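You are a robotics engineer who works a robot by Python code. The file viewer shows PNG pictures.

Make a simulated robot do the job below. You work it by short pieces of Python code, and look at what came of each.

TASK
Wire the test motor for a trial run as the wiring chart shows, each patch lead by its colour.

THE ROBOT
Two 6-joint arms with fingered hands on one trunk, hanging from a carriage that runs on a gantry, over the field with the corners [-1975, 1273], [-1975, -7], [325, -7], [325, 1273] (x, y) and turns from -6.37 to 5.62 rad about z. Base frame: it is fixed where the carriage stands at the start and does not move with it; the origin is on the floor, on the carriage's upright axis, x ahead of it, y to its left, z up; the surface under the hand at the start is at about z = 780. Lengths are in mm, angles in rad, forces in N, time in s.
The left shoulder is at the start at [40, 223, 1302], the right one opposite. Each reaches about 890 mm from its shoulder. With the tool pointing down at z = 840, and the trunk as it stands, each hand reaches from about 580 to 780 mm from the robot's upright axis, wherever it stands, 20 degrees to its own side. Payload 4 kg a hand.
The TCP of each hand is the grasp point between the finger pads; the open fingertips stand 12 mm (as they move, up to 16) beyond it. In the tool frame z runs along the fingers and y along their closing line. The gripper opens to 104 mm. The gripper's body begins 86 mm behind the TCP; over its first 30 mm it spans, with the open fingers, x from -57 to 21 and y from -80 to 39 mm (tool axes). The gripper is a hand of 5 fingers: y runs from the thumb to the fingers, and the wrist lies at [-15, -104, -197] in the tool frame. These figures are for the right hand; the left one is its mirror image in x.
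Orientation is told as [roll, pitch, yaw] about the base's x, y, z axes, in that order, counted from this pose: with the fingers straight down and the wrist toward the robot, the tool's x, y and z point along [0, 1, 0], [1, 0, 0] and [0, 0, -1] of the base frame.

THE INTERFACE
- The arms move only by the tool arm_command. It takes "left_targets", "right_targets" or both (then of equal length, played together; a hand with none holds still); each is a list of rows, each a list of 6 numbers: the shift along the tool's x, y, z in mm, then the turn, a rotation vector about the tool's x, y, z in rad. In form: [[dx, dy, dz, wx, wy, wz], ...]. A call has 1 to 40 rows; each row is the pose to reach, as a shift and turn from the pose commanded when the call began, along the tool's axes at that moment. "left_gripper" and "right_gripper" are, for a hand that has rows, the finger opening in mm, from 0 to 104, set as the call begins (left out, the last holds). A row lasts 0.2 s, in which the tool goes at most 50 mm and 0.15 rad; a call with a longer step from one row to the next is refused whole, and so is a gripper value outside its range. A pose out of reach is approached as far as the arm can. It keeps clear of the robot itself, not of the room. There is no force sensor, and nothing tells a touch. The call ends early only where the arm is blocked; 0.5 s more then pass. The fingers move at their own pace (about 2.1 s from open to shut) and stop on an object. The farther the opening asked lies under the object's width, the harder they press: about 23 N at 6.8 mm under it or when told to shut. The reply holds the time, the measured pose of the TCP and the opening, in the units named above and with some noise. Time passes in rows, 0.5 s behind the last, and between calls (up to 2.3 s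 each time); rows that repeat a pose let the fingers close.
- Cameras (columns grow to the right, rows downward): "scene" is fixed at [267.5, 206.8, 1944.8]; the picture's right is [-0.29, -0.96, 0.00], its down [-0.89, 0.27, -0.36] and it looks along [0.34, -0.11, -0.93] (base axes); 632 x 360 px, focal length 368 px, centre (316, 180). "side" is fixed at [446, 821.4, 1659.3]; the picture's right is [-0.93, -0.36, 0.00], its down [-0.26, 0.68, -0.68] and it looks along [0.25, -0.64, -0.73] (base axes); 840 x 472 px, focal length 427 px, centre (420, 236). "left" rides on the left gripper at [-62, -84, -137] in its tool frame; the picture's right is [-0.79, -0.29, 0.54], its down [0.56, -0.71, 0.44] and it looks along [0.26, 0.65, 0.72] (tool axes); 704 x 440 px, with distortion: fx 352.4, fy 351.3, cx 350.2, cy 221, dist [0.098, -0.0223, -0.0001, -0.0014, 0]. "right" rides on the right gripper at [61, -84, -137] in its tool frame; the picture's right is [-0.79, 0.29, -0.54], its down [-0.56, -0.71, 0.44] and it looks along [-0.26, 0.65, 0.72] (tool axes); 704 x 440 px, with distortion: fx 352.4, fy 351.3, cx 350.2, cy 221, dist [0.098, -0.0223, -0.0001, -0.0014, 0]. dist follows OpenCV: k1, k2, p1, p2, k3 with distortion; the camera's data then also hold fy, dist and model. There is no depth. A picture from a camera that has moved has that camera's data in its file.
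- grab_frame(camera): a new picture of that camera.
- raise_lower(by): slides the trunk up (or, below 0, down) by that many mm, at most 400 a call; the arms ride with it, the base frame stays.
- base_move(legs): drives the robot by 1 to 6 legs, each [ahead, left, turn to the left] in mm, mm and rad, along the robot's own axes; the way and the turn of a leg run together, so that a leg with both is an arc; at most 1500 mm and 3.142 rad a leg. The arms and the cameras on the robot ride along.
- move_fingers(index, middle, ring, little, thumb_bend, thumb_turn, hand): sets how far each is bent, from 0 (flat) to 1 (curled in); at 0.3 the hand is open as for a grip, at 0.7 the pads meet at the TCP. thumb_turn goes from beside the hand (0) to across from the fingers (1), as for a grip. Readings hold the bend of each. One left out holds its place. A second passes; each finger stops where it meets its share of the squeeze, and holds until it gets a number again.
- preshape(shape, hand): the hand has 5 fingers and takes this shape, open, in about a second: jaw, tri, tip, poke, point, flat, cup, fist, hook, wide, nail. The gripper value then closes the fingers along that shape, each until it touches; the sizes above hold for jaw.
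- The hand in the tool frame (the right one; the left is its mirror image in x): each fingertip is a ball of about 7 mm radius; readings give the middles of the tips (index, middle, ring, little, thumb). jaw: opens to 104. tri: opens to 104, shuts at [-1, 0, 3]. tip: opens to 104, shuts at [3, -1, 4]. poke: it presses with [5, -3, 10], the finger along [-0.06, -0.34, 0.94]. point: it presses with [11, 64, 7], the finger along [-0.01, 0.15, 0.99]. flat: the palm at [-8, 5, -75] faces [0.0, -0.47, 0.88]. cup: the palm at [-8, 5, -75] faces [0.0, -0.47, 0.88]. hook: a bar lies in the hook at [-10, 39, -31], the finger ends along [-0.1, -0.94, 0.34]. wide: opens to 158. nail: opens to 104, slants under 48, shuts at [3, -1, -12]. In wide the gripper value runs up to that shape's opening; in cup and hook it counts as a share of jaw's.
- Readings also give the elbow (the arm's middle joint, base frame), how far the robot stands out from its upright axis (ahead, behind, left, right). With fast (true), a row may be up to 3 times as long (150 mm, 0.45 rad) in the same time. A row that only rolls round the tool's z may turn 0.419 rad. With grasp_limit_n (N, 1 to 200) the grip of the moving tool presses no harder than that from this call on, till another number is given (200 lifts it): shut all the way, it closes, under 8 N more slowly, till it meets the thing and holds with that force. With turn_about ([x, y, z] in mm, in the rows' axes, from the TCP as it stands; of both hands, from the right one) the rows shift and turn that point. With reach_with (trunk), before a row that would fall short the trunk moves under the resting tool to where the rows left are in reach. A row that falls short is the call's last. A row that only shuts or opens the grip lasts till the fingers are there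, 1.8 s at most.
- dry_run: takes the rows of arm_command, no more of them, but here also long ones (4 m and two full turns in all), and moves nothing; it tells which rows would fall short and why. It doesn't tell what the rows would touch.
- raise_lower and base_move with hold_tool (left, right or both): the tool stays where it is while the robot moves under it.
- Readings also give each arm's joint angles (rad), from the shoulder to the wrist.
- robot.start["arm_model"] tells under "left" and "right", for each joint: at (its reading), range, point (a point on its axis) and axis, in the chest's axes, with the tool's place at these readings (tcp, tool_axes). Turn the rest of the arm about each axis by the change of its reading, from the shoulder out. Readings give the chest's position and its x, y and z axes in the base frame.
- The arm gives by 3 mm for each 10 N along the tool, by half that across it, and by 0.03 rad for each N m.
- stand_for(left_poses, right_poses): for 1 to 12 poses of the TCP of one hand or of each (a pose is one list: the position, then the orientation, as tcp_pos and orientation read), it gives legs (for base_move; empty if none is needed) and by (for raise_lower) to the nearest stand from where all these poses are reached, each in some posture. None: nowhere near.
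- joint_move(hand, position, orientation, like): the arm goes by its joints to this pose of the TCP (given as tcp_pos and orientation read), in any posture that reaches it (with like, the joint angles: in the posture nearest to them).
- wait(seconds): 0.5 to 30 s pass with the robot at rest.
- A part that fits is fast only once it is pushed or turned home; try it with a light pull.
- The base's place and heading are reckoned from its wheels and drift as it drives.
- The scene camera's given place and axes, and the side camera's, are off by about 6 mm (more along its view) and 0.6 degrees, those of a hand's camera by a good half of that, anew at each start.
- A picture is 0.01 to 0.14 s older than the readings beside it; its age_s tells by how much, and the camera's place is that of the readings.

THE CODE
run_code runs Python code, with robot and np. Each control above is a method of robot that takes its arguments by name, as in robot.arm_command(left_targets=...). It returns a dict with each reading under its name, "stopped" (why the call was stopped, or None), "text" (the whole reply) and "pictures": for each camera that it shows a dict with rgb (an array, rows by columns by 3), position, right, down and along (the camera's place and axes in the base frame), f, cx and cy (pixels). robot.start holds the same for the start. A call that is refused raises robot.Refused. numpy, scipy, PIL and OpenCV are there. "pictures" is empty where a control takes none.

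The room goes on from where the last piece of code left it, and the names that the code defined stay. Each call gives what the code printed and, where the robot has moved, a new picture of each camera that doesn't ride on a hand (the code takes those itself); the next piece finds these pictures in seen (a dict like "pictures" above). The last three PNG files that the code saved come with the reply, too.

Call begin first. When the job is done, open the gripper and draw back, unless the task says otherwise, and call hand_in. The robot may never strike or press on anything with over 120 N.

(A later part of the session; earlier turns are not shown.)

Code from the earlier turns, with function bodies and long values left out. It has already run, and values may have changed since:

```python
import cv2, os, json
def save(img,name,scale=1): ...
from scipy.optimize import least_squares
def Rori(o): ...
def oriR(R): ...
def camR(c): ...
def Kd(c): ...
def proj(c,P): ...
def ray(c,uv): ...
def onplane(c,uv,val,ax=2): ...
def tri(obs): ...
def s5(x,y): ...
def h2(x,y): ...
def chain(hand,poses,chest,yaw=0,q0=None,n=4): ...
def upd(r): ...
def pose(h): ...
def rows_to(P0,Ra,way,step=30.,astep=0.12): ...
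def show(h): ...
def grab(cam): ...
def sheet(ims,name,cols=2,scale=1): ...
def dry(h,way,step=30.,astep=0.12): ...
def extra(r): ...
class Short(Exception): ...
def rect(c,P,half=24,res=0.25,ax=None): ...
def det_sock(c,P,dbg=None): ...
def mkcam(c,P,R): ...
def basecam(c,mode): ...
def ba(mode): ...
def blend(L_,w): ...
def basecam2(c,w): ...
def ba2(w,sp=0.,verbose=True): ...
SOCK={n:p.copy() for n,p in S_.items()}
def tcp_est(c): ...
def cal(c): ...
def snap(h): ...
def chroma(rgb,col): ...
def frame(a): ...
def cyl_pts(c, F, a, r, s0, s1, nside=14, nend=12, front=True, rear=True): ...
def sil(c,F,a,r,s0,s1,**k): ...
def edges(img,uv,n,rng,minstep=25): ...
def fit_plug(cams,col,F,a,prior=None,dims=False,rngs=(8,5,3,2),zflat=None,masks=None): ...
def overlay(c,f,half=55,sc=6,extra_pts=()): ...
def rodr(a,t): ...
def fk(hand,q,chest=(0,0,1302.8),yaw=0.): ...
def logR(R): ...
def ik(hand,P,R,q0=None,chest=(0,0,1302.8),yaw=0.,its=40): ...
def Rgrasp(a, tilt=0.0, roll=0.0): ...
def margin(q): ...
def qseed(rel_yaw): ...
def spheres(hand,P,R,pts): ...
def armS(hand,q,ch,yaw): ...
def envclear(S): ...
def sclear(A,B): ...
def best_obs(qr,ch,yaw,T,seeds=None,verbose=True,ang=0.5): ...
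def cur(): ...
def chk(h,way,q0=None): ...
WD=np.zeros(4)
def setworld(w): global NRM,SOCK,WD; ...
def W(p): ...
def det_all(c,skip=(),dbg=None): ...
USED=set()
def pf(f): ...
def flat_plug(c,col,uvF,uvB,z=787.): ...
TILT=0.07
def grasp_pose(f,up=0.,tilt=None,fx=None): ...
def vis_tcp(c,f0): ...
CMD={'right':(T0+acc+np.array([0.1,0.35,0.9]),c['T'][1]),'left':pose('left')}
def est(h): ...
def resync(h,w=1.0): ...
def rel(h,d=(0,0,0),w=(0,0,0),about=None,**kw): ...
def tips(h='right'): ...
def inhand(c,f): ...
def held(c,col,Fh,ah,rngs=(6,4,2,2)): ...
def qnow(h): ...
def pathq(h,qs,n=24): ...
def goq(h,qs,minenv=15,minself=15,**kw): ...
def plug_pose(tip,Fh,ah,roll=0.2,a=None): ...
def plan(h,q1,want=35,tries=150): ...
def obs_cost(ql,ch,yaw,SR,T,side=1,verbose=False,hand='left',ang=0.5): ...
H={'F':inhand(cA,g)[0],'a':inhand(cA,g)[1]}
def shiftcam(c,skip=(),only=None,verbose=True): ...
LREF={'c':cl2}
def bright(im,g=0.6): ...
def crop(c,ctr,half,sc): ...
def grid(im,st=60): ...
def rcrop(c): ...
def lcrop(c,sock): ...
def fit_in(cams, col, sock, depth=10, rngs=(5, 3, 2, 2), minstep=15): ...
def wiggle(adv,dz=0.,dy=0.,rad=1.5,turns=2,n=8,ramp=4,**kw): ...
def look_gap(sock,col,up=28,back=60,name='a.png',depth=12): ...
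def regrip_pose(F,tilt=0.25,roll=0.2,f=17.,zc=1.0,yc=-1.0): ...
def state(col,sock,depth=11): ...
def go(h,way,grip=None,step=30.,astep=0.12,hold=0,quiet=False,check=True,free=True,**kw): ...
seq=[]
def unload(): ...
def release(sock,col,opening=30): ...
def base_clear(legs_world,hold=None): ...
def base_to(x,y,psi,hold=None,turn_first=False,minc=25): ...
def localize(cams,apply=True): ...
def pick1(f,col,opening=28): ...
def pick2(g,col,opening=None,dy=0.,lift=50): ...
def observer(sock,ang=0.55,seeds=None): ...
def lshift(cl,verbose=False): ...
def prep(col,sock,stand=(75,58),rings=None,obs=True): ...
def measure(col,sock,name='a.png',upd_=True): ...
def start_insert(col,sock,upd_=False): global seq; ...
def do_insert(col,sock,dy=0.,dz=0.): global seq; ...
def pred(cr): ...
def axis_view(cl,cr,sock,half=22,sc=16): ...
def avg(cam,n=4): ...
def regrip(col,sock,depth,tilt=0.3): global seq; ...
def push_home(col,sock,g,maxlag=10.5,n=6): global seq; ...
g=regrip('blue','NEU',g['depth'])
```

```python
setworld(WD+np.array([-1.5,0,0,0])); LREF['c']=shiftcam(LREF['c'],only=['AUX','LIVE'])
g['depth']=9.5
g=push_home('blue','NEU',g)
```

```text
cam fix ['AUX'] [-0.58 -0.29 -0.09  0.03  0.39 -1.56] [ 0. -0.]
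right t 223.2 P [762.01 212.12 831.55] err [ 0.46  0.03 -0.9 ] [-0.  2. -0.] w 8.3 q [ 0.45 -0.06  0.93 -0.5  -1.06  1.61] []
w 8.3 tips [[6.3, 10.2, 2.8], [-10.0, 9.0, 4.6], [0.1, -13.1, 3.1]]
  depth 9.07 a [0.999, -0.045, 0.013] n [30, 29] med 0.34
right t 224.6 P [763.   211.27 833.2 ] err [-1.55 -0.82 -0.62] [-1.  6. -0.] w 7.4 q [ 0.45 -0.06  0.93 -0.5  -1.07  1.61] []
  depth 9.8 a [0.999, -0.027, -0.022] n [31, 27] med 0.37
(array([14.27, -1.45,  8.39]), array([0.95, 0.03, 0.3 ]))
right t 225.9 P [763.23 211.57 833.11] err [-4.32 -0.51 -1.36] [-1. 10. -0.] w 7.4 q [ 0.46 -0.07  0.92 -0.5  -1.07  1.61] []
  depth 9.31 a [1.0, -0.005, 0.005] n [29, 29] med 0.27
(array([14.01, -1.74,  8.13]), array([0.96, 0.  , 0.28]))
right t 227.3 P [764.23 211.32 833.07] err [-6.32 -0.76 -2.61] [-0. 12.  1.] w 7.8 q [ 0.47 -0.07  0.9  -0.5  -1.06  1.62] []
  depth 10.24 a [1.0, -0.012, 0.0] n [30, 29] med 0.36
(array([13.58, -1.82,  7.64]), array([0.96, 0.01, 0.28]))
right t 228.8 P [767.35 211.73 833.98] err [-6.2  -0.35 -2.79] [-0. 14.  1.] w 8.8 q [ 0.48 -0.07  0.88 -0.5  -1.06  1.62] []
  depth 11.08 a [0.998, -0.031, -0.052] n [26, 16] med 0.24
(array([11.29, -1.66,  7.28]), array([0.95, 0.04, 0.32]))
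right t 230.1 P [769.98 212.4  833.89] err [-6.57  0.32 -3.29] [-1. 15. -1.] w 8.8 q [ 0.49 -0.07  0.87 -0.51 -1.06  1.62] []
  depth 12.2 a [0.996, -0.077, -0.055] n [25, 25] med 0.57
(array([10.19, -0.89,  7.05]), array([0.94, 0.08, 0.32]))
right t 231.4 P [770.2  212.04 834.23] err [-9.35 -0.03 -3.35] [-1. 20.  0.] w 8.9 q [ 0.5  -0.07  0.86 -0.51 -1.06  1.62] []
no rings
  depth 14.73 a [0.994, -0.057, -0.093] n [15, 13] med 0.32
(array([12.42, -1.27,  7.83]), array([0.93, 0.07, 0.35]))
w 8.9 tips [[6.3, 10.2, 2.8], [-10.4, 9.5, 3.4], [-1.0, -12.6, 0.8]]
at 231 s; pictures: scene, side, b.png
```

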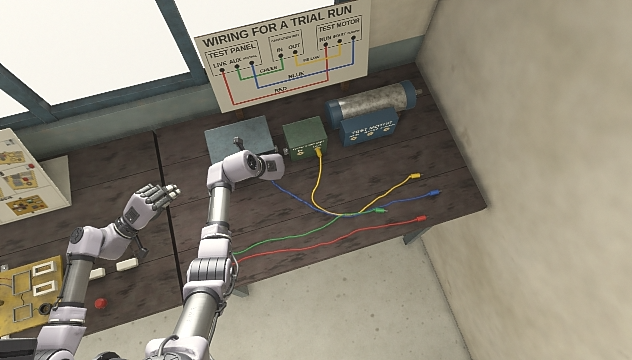

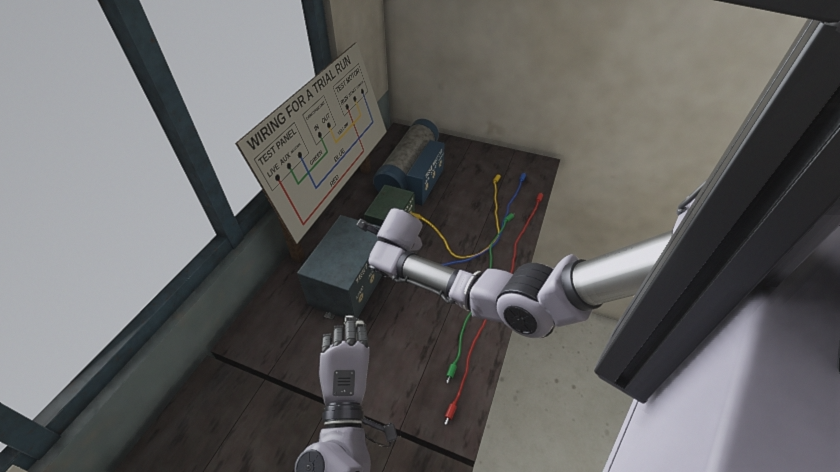

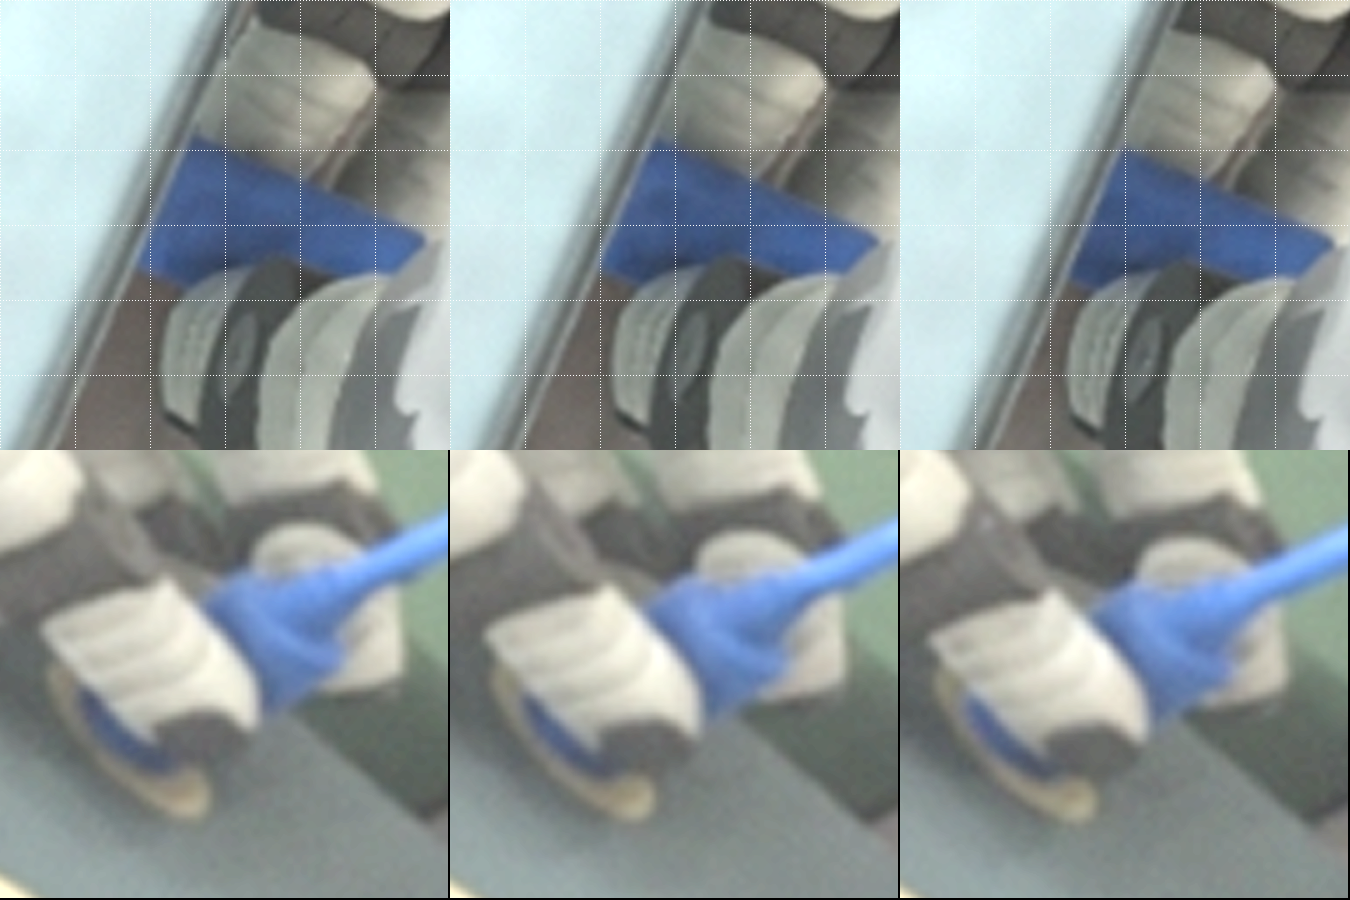

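```python
g2=release('NEU','blue'); USED.add('NEU')
```

```text
right t 233.0 P [768.11 211.87 833.04] err [-2.83 -0.17 -1.46] [-1.  8.  2.] w 8.1 q [ 0.48 -0.07  0.89 -0.5  -1.06  1.62] []
right t 235.1 P [769.57 211.77 834.88] err [-1.38 -0.28  0.39] [-1.  6. -3.] w 31.7 q [ 0.48 -0.07  0.89 -0.5  -1.06  1.62] []
right t 236.5 P [760.71 209.87 864.  ] err [ 0.45 -2.04  1.31] [-1. -0.  2.] w 30.8 q [ 0.43 -0.07  1.07 -0.47 -1.17  1.55] []
right t 237.8 P [729.06 209.01 862.83] err [ 0.51 -0.8   0.77] [ 1. -3.  2.] w 30.8 q [ 0.47 -0.06  1.04 -0.48 -1.35  1.42] []
cam [ -3.11  49.04 190.59]
  depth 14.81 a [1.0, 0.02, -0.016] n [48, 48] med 0.36
F [784.26 213.15 829.99] a [1.0, -0.011, -0.023] n [48, 47] med 0.31 rb 7.0
front-socket [ 0.71 -0.6  -0.08]
at 238 s; pictures: scene, side, a.png
```

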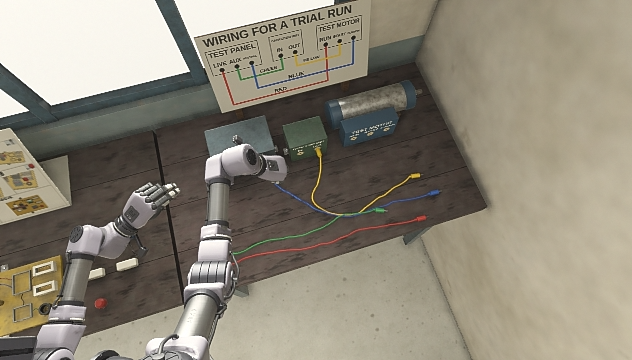

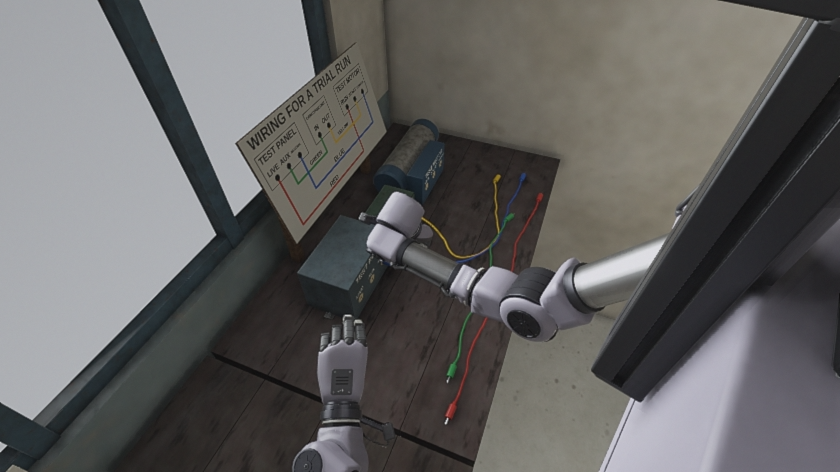

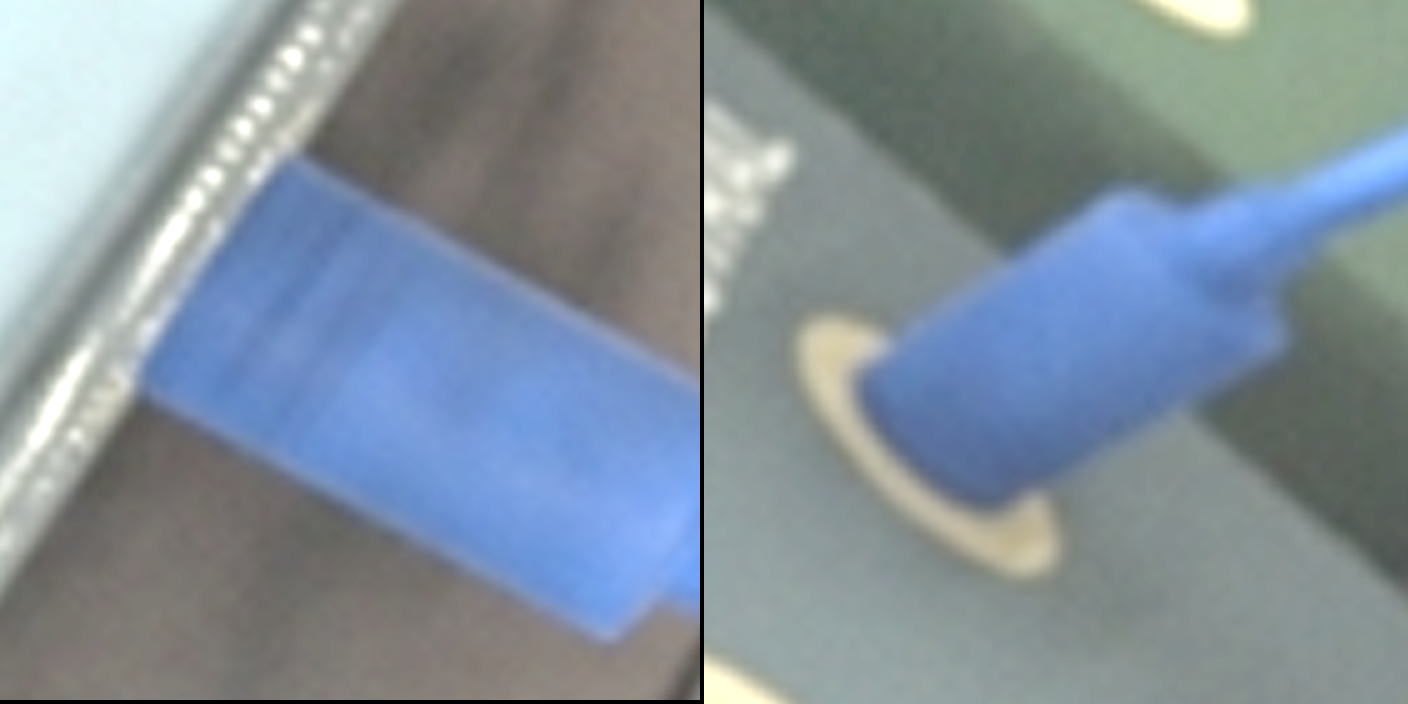

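```python
QPARK=np.array([0.0,0.1,0,2.15,1.3,-1.1,-1.5])
qs=plan('left',QPARK,tries=60); goq('left',qs)
go('right',[((670,230,915),Rgrasp(NRM,TILT,0.2)),((620,260,915),Rori((0.07,0,-0.5)))],step=20)
base_to(255,715,-0.28)
way=[((560,365,875),Rori((0.07,0,0)))]; chk('right',way+[((533,400,791),Rori((0.07,0,0))),((509,485,791),Rori((0.07,0,0)))]); go('right',way,hold=1); c=snap('right')
localize([c]); save(c['rgb'],'a.png',2)
```

```text
path clear env 45 self 106 6
left t 239.5 P [ 756.04  594.51 1098.04] err [ 0.   -1.48 -0.88] [-2.  2. -3.] w 8.0 q [ 0.    0.09  2.15  1.3  -1.1  -1.5 ] []
right t 243.0 P [620.09 258.98 914.94] err [ 0.09 -1.02 -0.06] [-3. -0.  6.] w 30.8 q [-0.07  0.    1.93 -0.08 -1.22  0.24] []
base clearance {'left': np.float64(49.87272017496058), 'right': np.float64(102.86318409939656)}
base (array([ 255.3,  715.4, 1391.7]), np.float64(-0.2755662619693718)) []
  q [-0.26  0.11  2.03  0.32 -1.15 -0.23] e 0.0 elb [ 166.  469. 1053.] wr [ 456.  336. 1071.] env 81.0 (np.int64(0), np.int64(7))
  q [-0.33  0.    1.83  0.28 -0.9  -0.36] e 0.0 elb [ 152.  512. 1057.] wr [429. 371. 987.] env -3.0 (np.int64(0), np.int64(7))
  q [-0.46 -0.27  1.9   0.11 -0.86 -0.49] e 0.0 elb [ 143.  610. 1080.] wr [405. 456. 987.] env -3.0 (np.int64(0), np.int64(7))
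right t 245.8 P [557.83 365.65 875.21] err [-2.17  0.65  0.21] [ 2. -5.  0.] w 30.8 q [-0.27  0.12  2.03  0.33 -1.14 -0.23] []
world [-1.34  0.36 -0.  ] 0.0 rms 0.0 [['LIVE']]
at 246 s; pictures: scene, side, a.png
```

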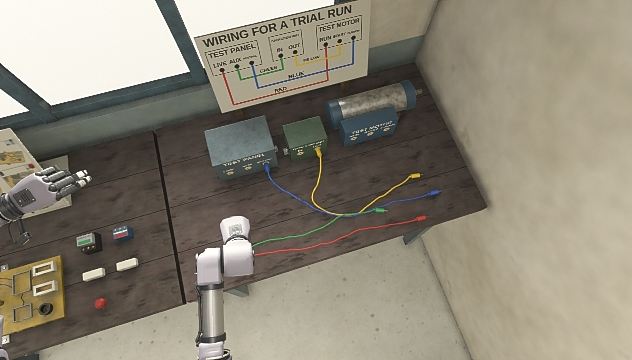

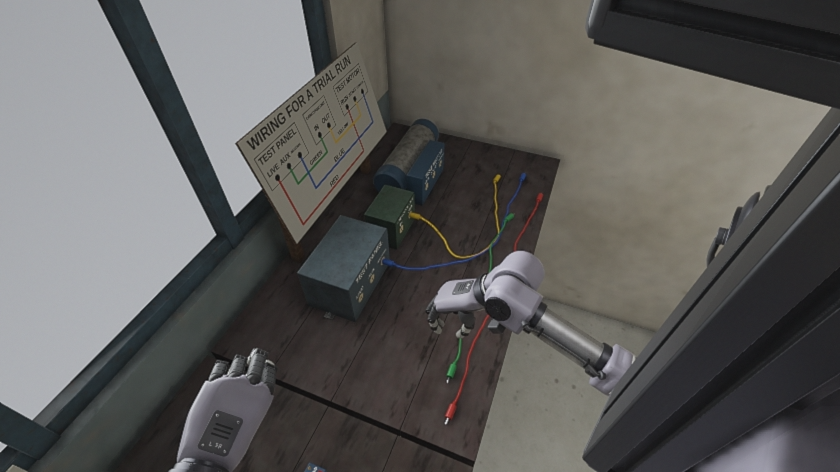

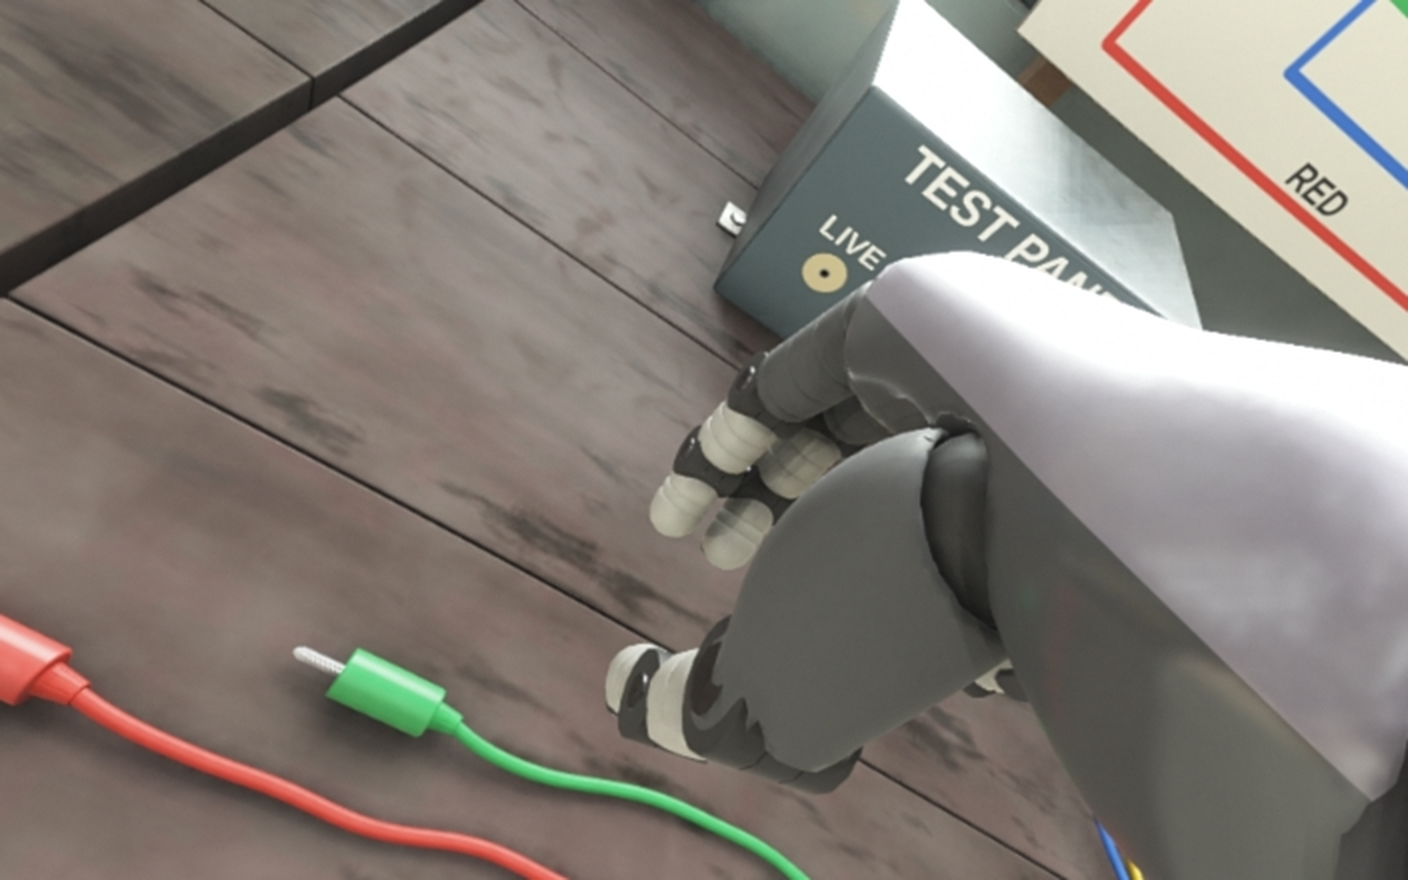

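```python
f=flat_plug(c,'green',(342/2,672/2),(432/2,712/2)); pf(f)
for uv in [(300/2,797/2),(400/2,835/2),(480/2,845/2)]:
    p=onplane(c,uv,782.5); print(p,Rgrasp(f['a']).T@(p-f['F']))
g=pick1(f,'green',24)
assert g['med']<0.4 and abs(g['F']-f['F']).max()<3
c5=pick2(g,'green')
```

```text
F [532.5  422.05 787.02] a [-0.005, 1.0, -0.001] n [48] med 0.35 rb 7.0
[503.01 412.19 782.5 ] [ -9.71 -29.54   4.52]
[503.84 384.5  782.5 ] [-37.4  -28.86   4.54]
[508.98 363.14 782.5 ] [-58.79 -23.83   4.55]
  q [-0.36 -0.01  1.96  0.25 -1.01 -0.34] e 0.0 elb [ 147.  520. 1059.] wr [ 428.  376. 1022.] env 33.0 (np.int64(0), np.int64(7))
right t 247.3 P [530.33 404.1  823.93] err [-2.26 -1.45 -2.57] [ 3. -3.  2.] w 24.8 q [-0.36 -0.    1.96  0.27 -0.99 -0.34] []
F [532.51 420.8  787.  ] a [-0.017, 1.0, -0.0] n [36] med 0.32 rb 7.0
right t 248.3 P [533.41 403.51 800.52] err [ 0.62 -0.79  0.02] [-5. -1. -2.] w 24.8 q [-0.34 -0.01  1.87  0.27 -0.93 -0.37] []
F [533.61 420.67 787.  ] a [-0.008, 1.0, 0.0] n [40] med 0.19 rb 7.0
(array([16.03,  0.42, 14.64]), array([1.  , 0.01, 0.07]))
right t 249.6 P [535.11 403.96 792.11] err [ 1.35 -0.21  1.91] [ 3. -3. -1.] w 24.7 q [-0.33 -0.01  1.83  0.29 -0.91 -0.37] []
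w 24.7 tips [[7.5, 19.5, 4.2], [-10.1, 17.6, 3.8], [-0.2, -20.0, 2.9]]
right t 251.5 P [534.97 403.89 792.41] err [ 1.22 -0.29  2.21] [ 4. -3. -1.] w 8.9 q [-0.33 -0.01  1.84  0.29 -0.91 -0.37] []
w 8.9 tips [[6.0, 11.7, 4.1], [-10.2, 9.8, 3.2], [0.4, -12.7, 3.5]]
F [533.12 421.48 787.  ] a [-0.019, 1.0, 0.0] n [33] med 0.13 rb 7.0
{'F': array([16.9 , -1.4 ,  6.45]), 'a': array([ 1.  , -0.01,  0.07])}
right t 252.8 P [535.46 404.44 811.65] err [1.7  0.26 1.45] [ 3. -3. -1.] w 8.3 q [-0.34 -0.01  1.9   0.27 -0.96 -0.35] []
right t 254.0 P [533.75 404.44 840.81] err [-0.01  0.27  0.61] [ 4. -2. -1.] w 8.3 q [-0.35 -0.01  2.    0.26 -1.05 -0.32] []
w 8.3 tips [[5.1, 9.7, 3.5], [-10.2, 9.8, 3.2], [0.4, -12.7, 3.5]]
at 254 s; pictures: scene, side, a.png
```

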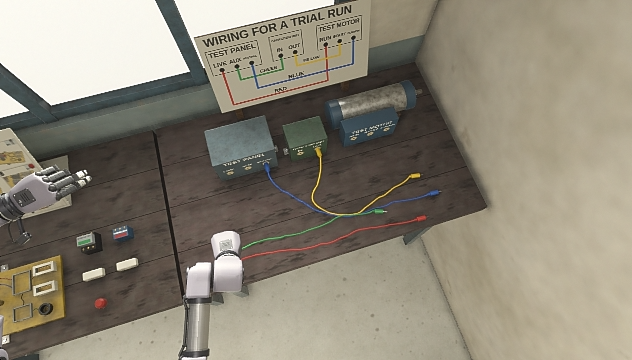

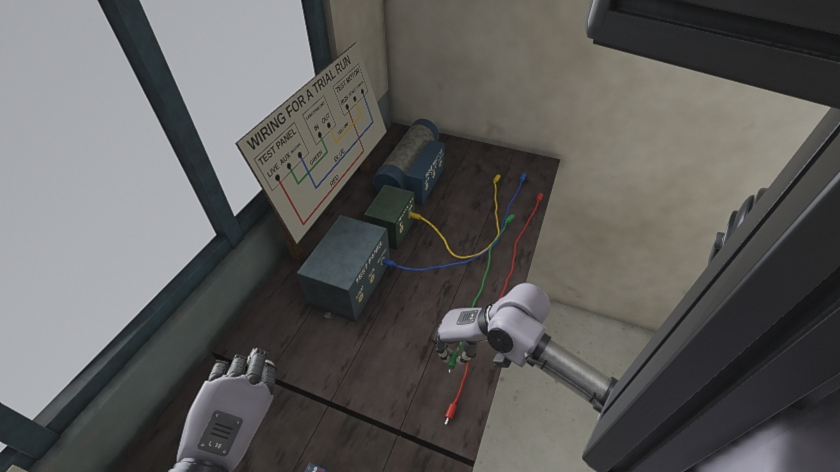

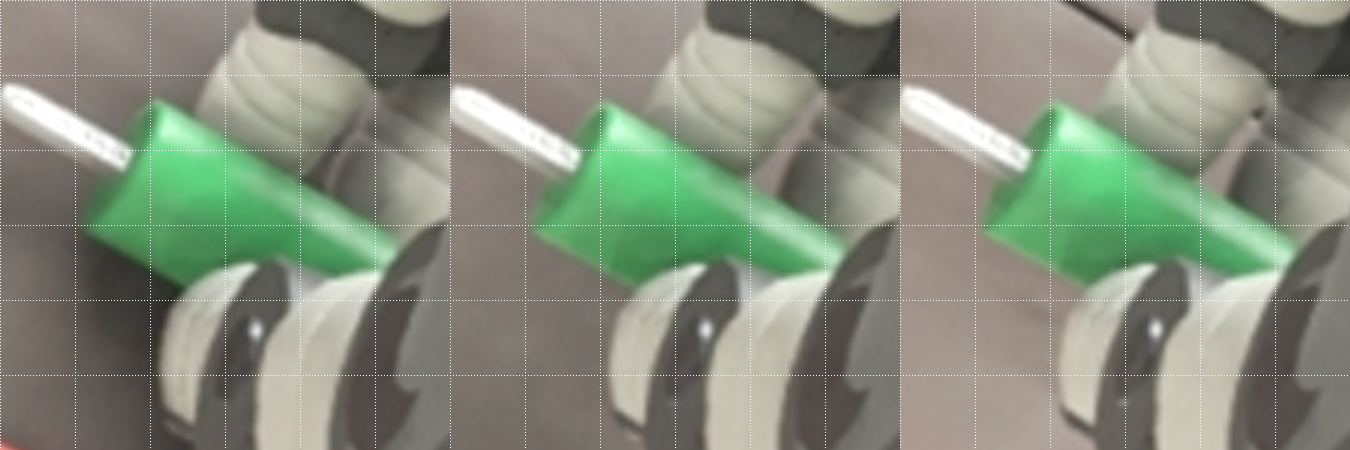

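```python
def localize(cams,apply=True):
    obs=[(c,det_all(c,USED)) for c in cams]; w0=WD.copy(); wp=np.r_[w0[:2],0,0]
    def res(x):
        setworld(x); out=[]
        for c,o in obs:
            for n,uv in o.items(): out+=list(proj(c,SOCK[n])[0]-uv)
        return np.r_[out,(x-wp)*[0.3,0.3,3.0,400]]
    s=least_squares(res,w0,loss='soft_l1',f_scale=0.7,x_scale=[1,1,1,0.002]); setworld(s.x if apply else w0)
    print('world',s.x[:3],round(s.x[3],4),'rms',np.sqrt((s.fun[:-4]**2).mean()).round(2),[list(o) for c,o in obs]); return s.x
way=[((580,365,850),Rgrasp((0.5,0.87,0),TILT,0.05)),((635,310,845),Rgrasp((0.93,0.37,0),TILT,0.15)),plug_pose(SOCK['AUX']-NRM*85,H['F'],H['a'])]
chk('right',way); go('right',way,step=15,astep=0.08,hold=1)
g=prep('green','AUX',stand=(85,70,58))
```

```text
q [-0.2  -0.11  1.86 -0.18 -1.06  0.26] e 0.0 elb [ 206.  537. 1050.] wr [ 484.  387. 1051.] env 56.0 (np.int64(0), np.int64(7))
  q [ 0.08 -0.09  1.52 -0.46 -1.26  1.  ] e 0.0 elb [ 298.  504. 1053.] wr [ 581.  368. 1054.] env 50.0 (np.int64(0), np.int64(7))
  q [ 0.28 -0.04  1.23 -0.46 -1.35  1.41] e 0.0 elb [ 356.  469. 1070.] wr [ 639.  336. 1047.] env 38.0 (np.int64(0), np.int64(7))
right t 258.9 P [669.1  270.46 834.41] err [ 2.08 -1.32  0.24] [-2.  0. -0.] w 8.3 q [ 0.29 -0.04  1.22 -0.47 -1.35  1.41] []
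right t 259.5 P [667.3  271.17 834.59] err [ 0.28 -0.61  0.42] [-3.  1.  2.] w 8.3 q [ 0.28 -0.04  1.23 -0.47 -1.35  1.41] []
right t 260.3 P [679.82 272.37 835.28] err [-2.2   0.58  1.1 ] [-3.  1.  2.] w 8.3 q [ 0.32 -0.05  1.18 -0.48 -1.34  1.42] []
right t 261.2 P [694.76 273.53 833.53] err [ 0.74  1.74 -0.65] [-3.  2.  2.] w 8.3 q [ 0.37 -0.05  1.1  -0.48 -1.32  1.44] []
world [-0.09  0.57  0.1 ] -0.0007 rms 1.48 [['AUX'], ['AUX'], ['LIVE', 'AUX']]
  d 433.0 u [ 0.42 -0.88 -0.22] px 600.0 340.0 env 41.0 self 79.0 ql [-0.06 -0.18  1.57  1.79 -0.93 -2.1 ] P [713. 542. 966.] C [592. 657. 924.] o [ 0.56 -1.15 -1.6 ]
path clear env 41 self 79 8
left t 264.0 P [711.66 541.23 965.81] err [-0.87 -0.38 -0.21] [ 1. -2.  2.] w 8.0 q [-0.07 -0.18  1.57  1.79 -0.93 -2.11] []
right t 265.2 P [724.65 271.75 833.75] err [ 1.23 -0.29 -0.52] [-2.  0.  2.] w 7.9 q [ 0.47 -0.06  0.94 -0.5  -1.27  1.48] []
  cam fix ['LIVE'] [ 0.11 -0.04  0.43 -0.86 -0.56  0.17] [-0. -0.]
['LIVE']
tip-sock [-27.52  -0.9   -1.98] a [0.999, -0.032, -0.004] n [29, 17] med 0.27 inhand [17.22 -0.84  7.9 ] [0.997, 0.023, 0.07] T-cmd [ 1.83 -0.19 -0.3 ]
at 265 s; pictures: scene, side, a.png, b.png
```

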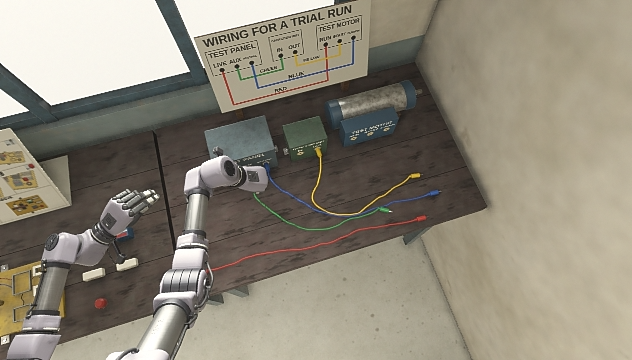

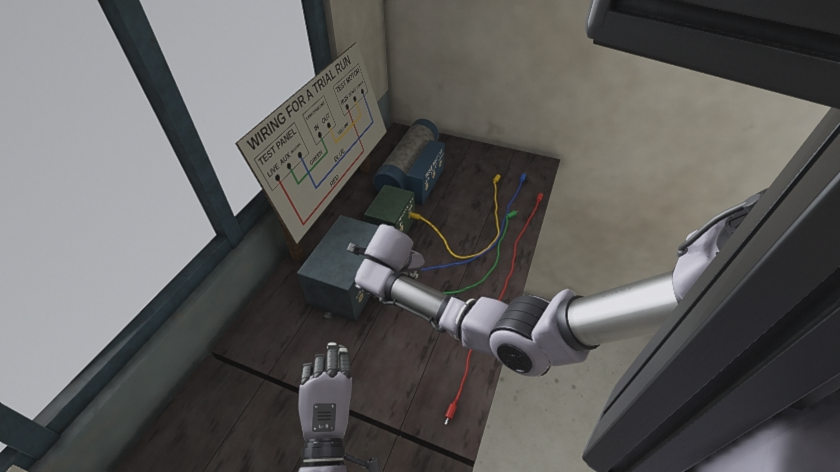

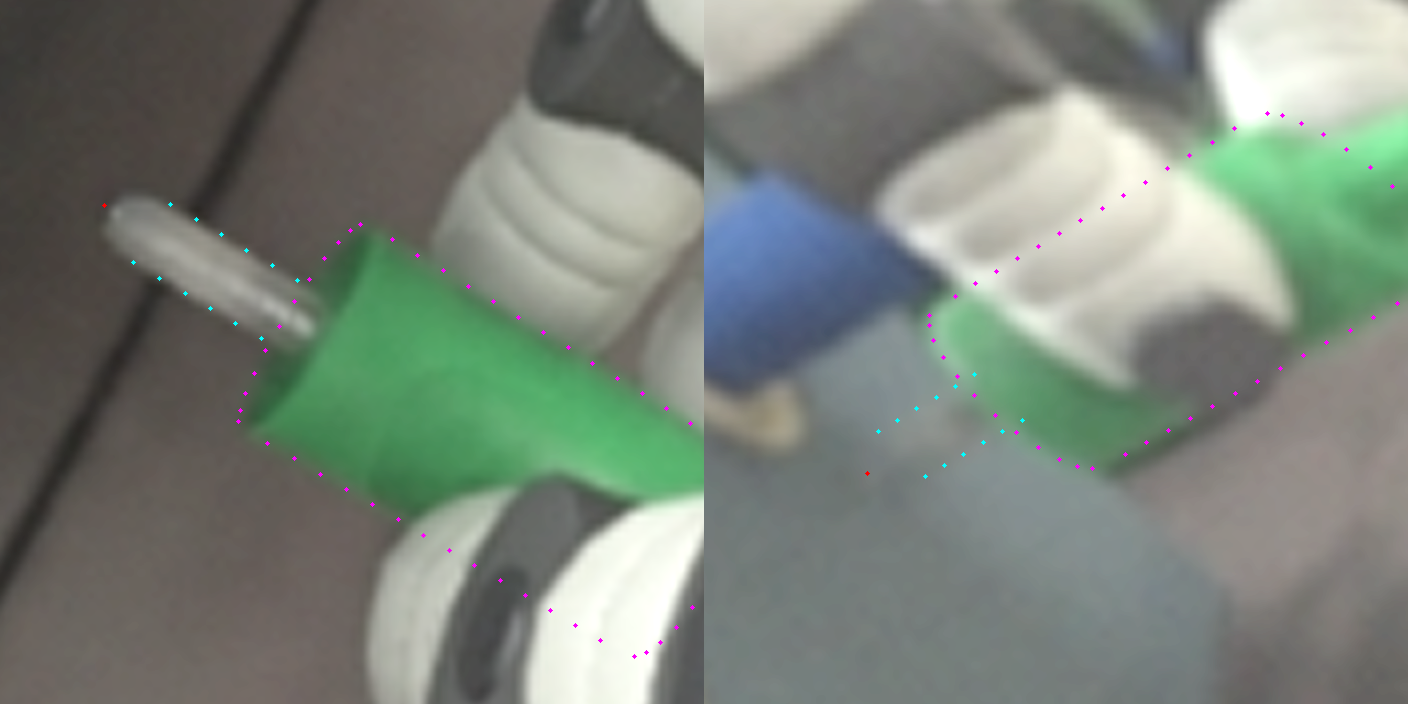

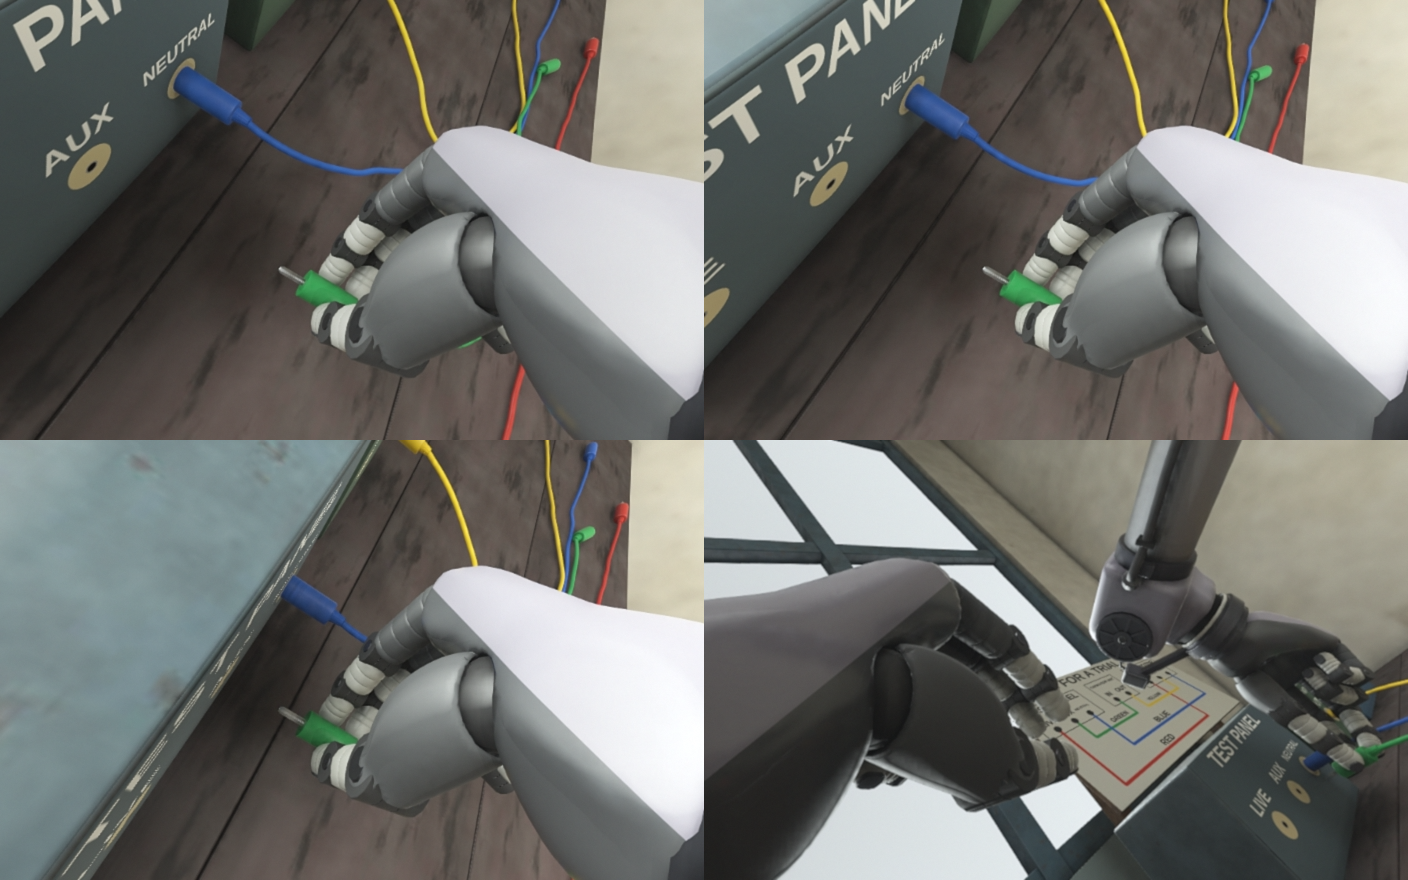

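```python
def ring_offsets(c):
    for n,uv in det_all(c,USED).items(): print('  ',n,'at z',onplane(c,uv,SOCK[n][2])-SOCK[n])
for s in (75,62):
    go('right',plug_pose(SOCK['AUX']-NRM*s,H['F'],H['a']),step=12,hold=1); ring_offsets(snap('right'))
def start_insert(col,sock,dy=0,dz=0):
    global seq
    go('right',plug_pose(SOCK[sock]-NRM*4+np.array([0,dy,dz]),H['F'],H['a']),step=8,hold=1)
    cr=snap('right'); cl=lshift(avg('left')); seq=[(cr,cl)]
    save(axis_view(cl,cr,sock),'a.png'); save(bright(overlay(cr,pred(cr),44,8,[SOCK[sock]]),.8),'b.png')
start_insert('green','AUX')
```

```text
right t 266.5 P [677.37 272.73 835.61] err [-0.68  0.99 -0.11] [ 5. -1. -3.] w 7.9 q [ 0.3  -0.04  1.2  -0.46 -1.34  1.38] []
   AUX at z [-0.94 -0.38  0.  ]
right t 267.2 P [691.22 272.49 836.57] err [0.17 0.77 0.85] [ 4.  1. -2.] w 7.9 q [ 0.35 -0.05  1.14 -0.47 -1.32  1.4 ] []
   LIVE at z [-0.2   0.31  0.  ]
   AUX at z [-0.15  0.11  0.  ]
right t 269.2 P [748.64 269.92 835.13] err [-0.41 -1.76 -0.59] [ 4. -1. -3.] w 7.9 q [ 0.56 -0.06  0.8  -0.5  -1.22  1.48] []
pred tip [-3.65 -1.74 -0.38]
at 269 s; pictures: scene, side, a.png, b.png
```

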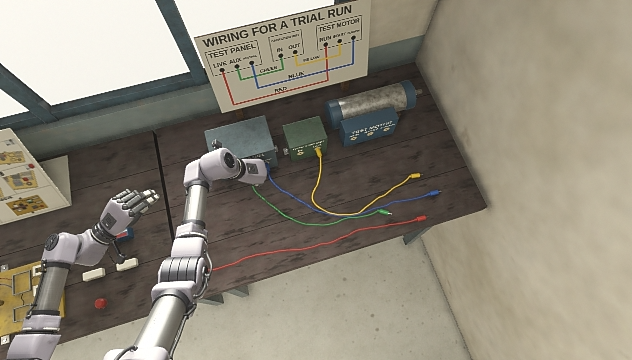

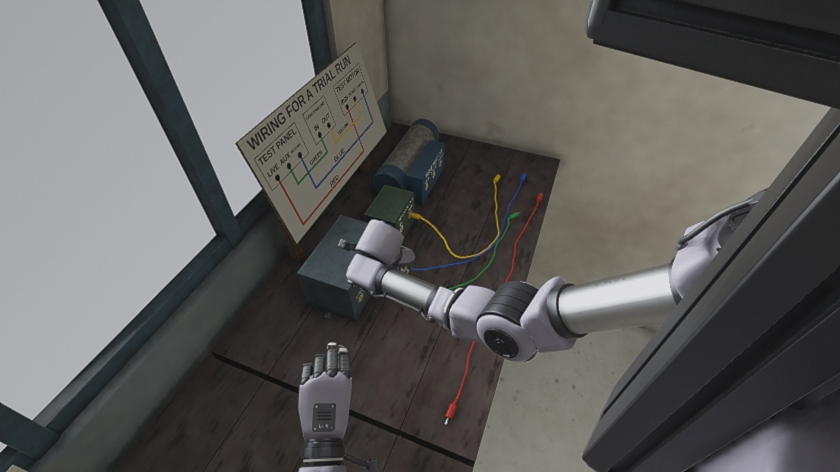

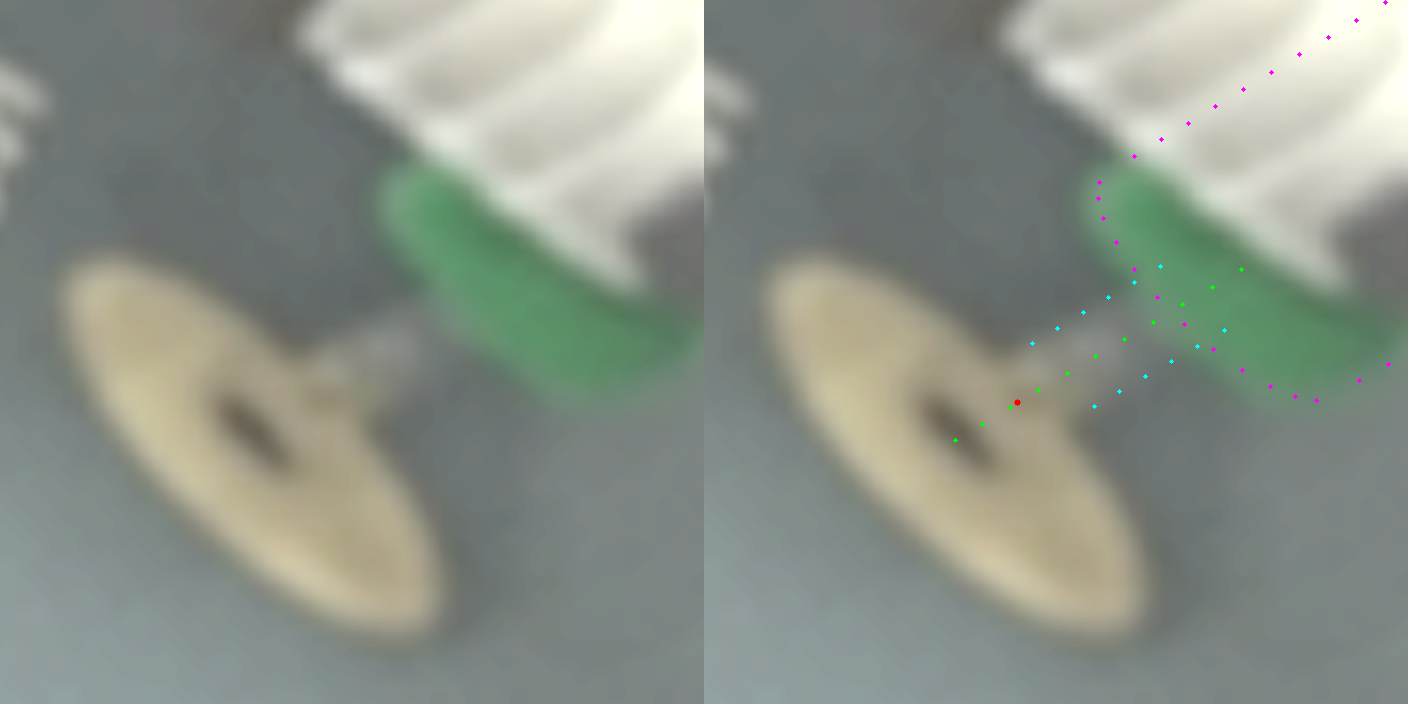

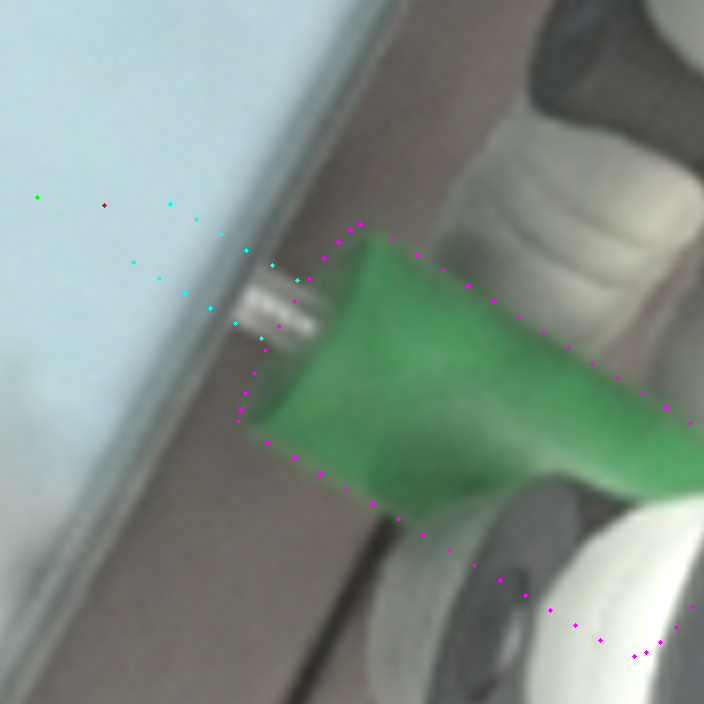

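```python
g=do_insert('green','AUX',dy=1.0,dz=0.2)
```

```text
right t 271.2 P [757.27 271.96 837.  ] err [-1.77 -0.71  0.08] [ 3.  3. -4.] w 8.9 q [ 0.59 -0.07  0.74 -0.51 -1.2   1.5 ] []
  depth 4.43 a [0.999, -0.007, -0.038] n [12, 18] med 0.19
(array([16.99, -0.41,  8.43]), array([0.99, 0.03, 0.1 ]))
right t 273.3 P [761.85 270.97 836.49] err [-2.2  -1.71 -1.43] [ 3.  4. -4.] w 7.8 q [ 0.62 -0.07  0.7  -0.51 -1.19  1.5 ] []
  depth 8.81 a [0.999, 0.024, -0.037] n [8, 13] med 0.14
(array([17.23, -1.34,  8.67]), array([0.99, 0.  , 0.11]))
w 7.8 tips [[6.0, 9.9, 5.4], [-10.2, 9.8, 3.2], [0.4, -12.7, 3.5]]
at 273 s; pictures: scene, side, b.png
```

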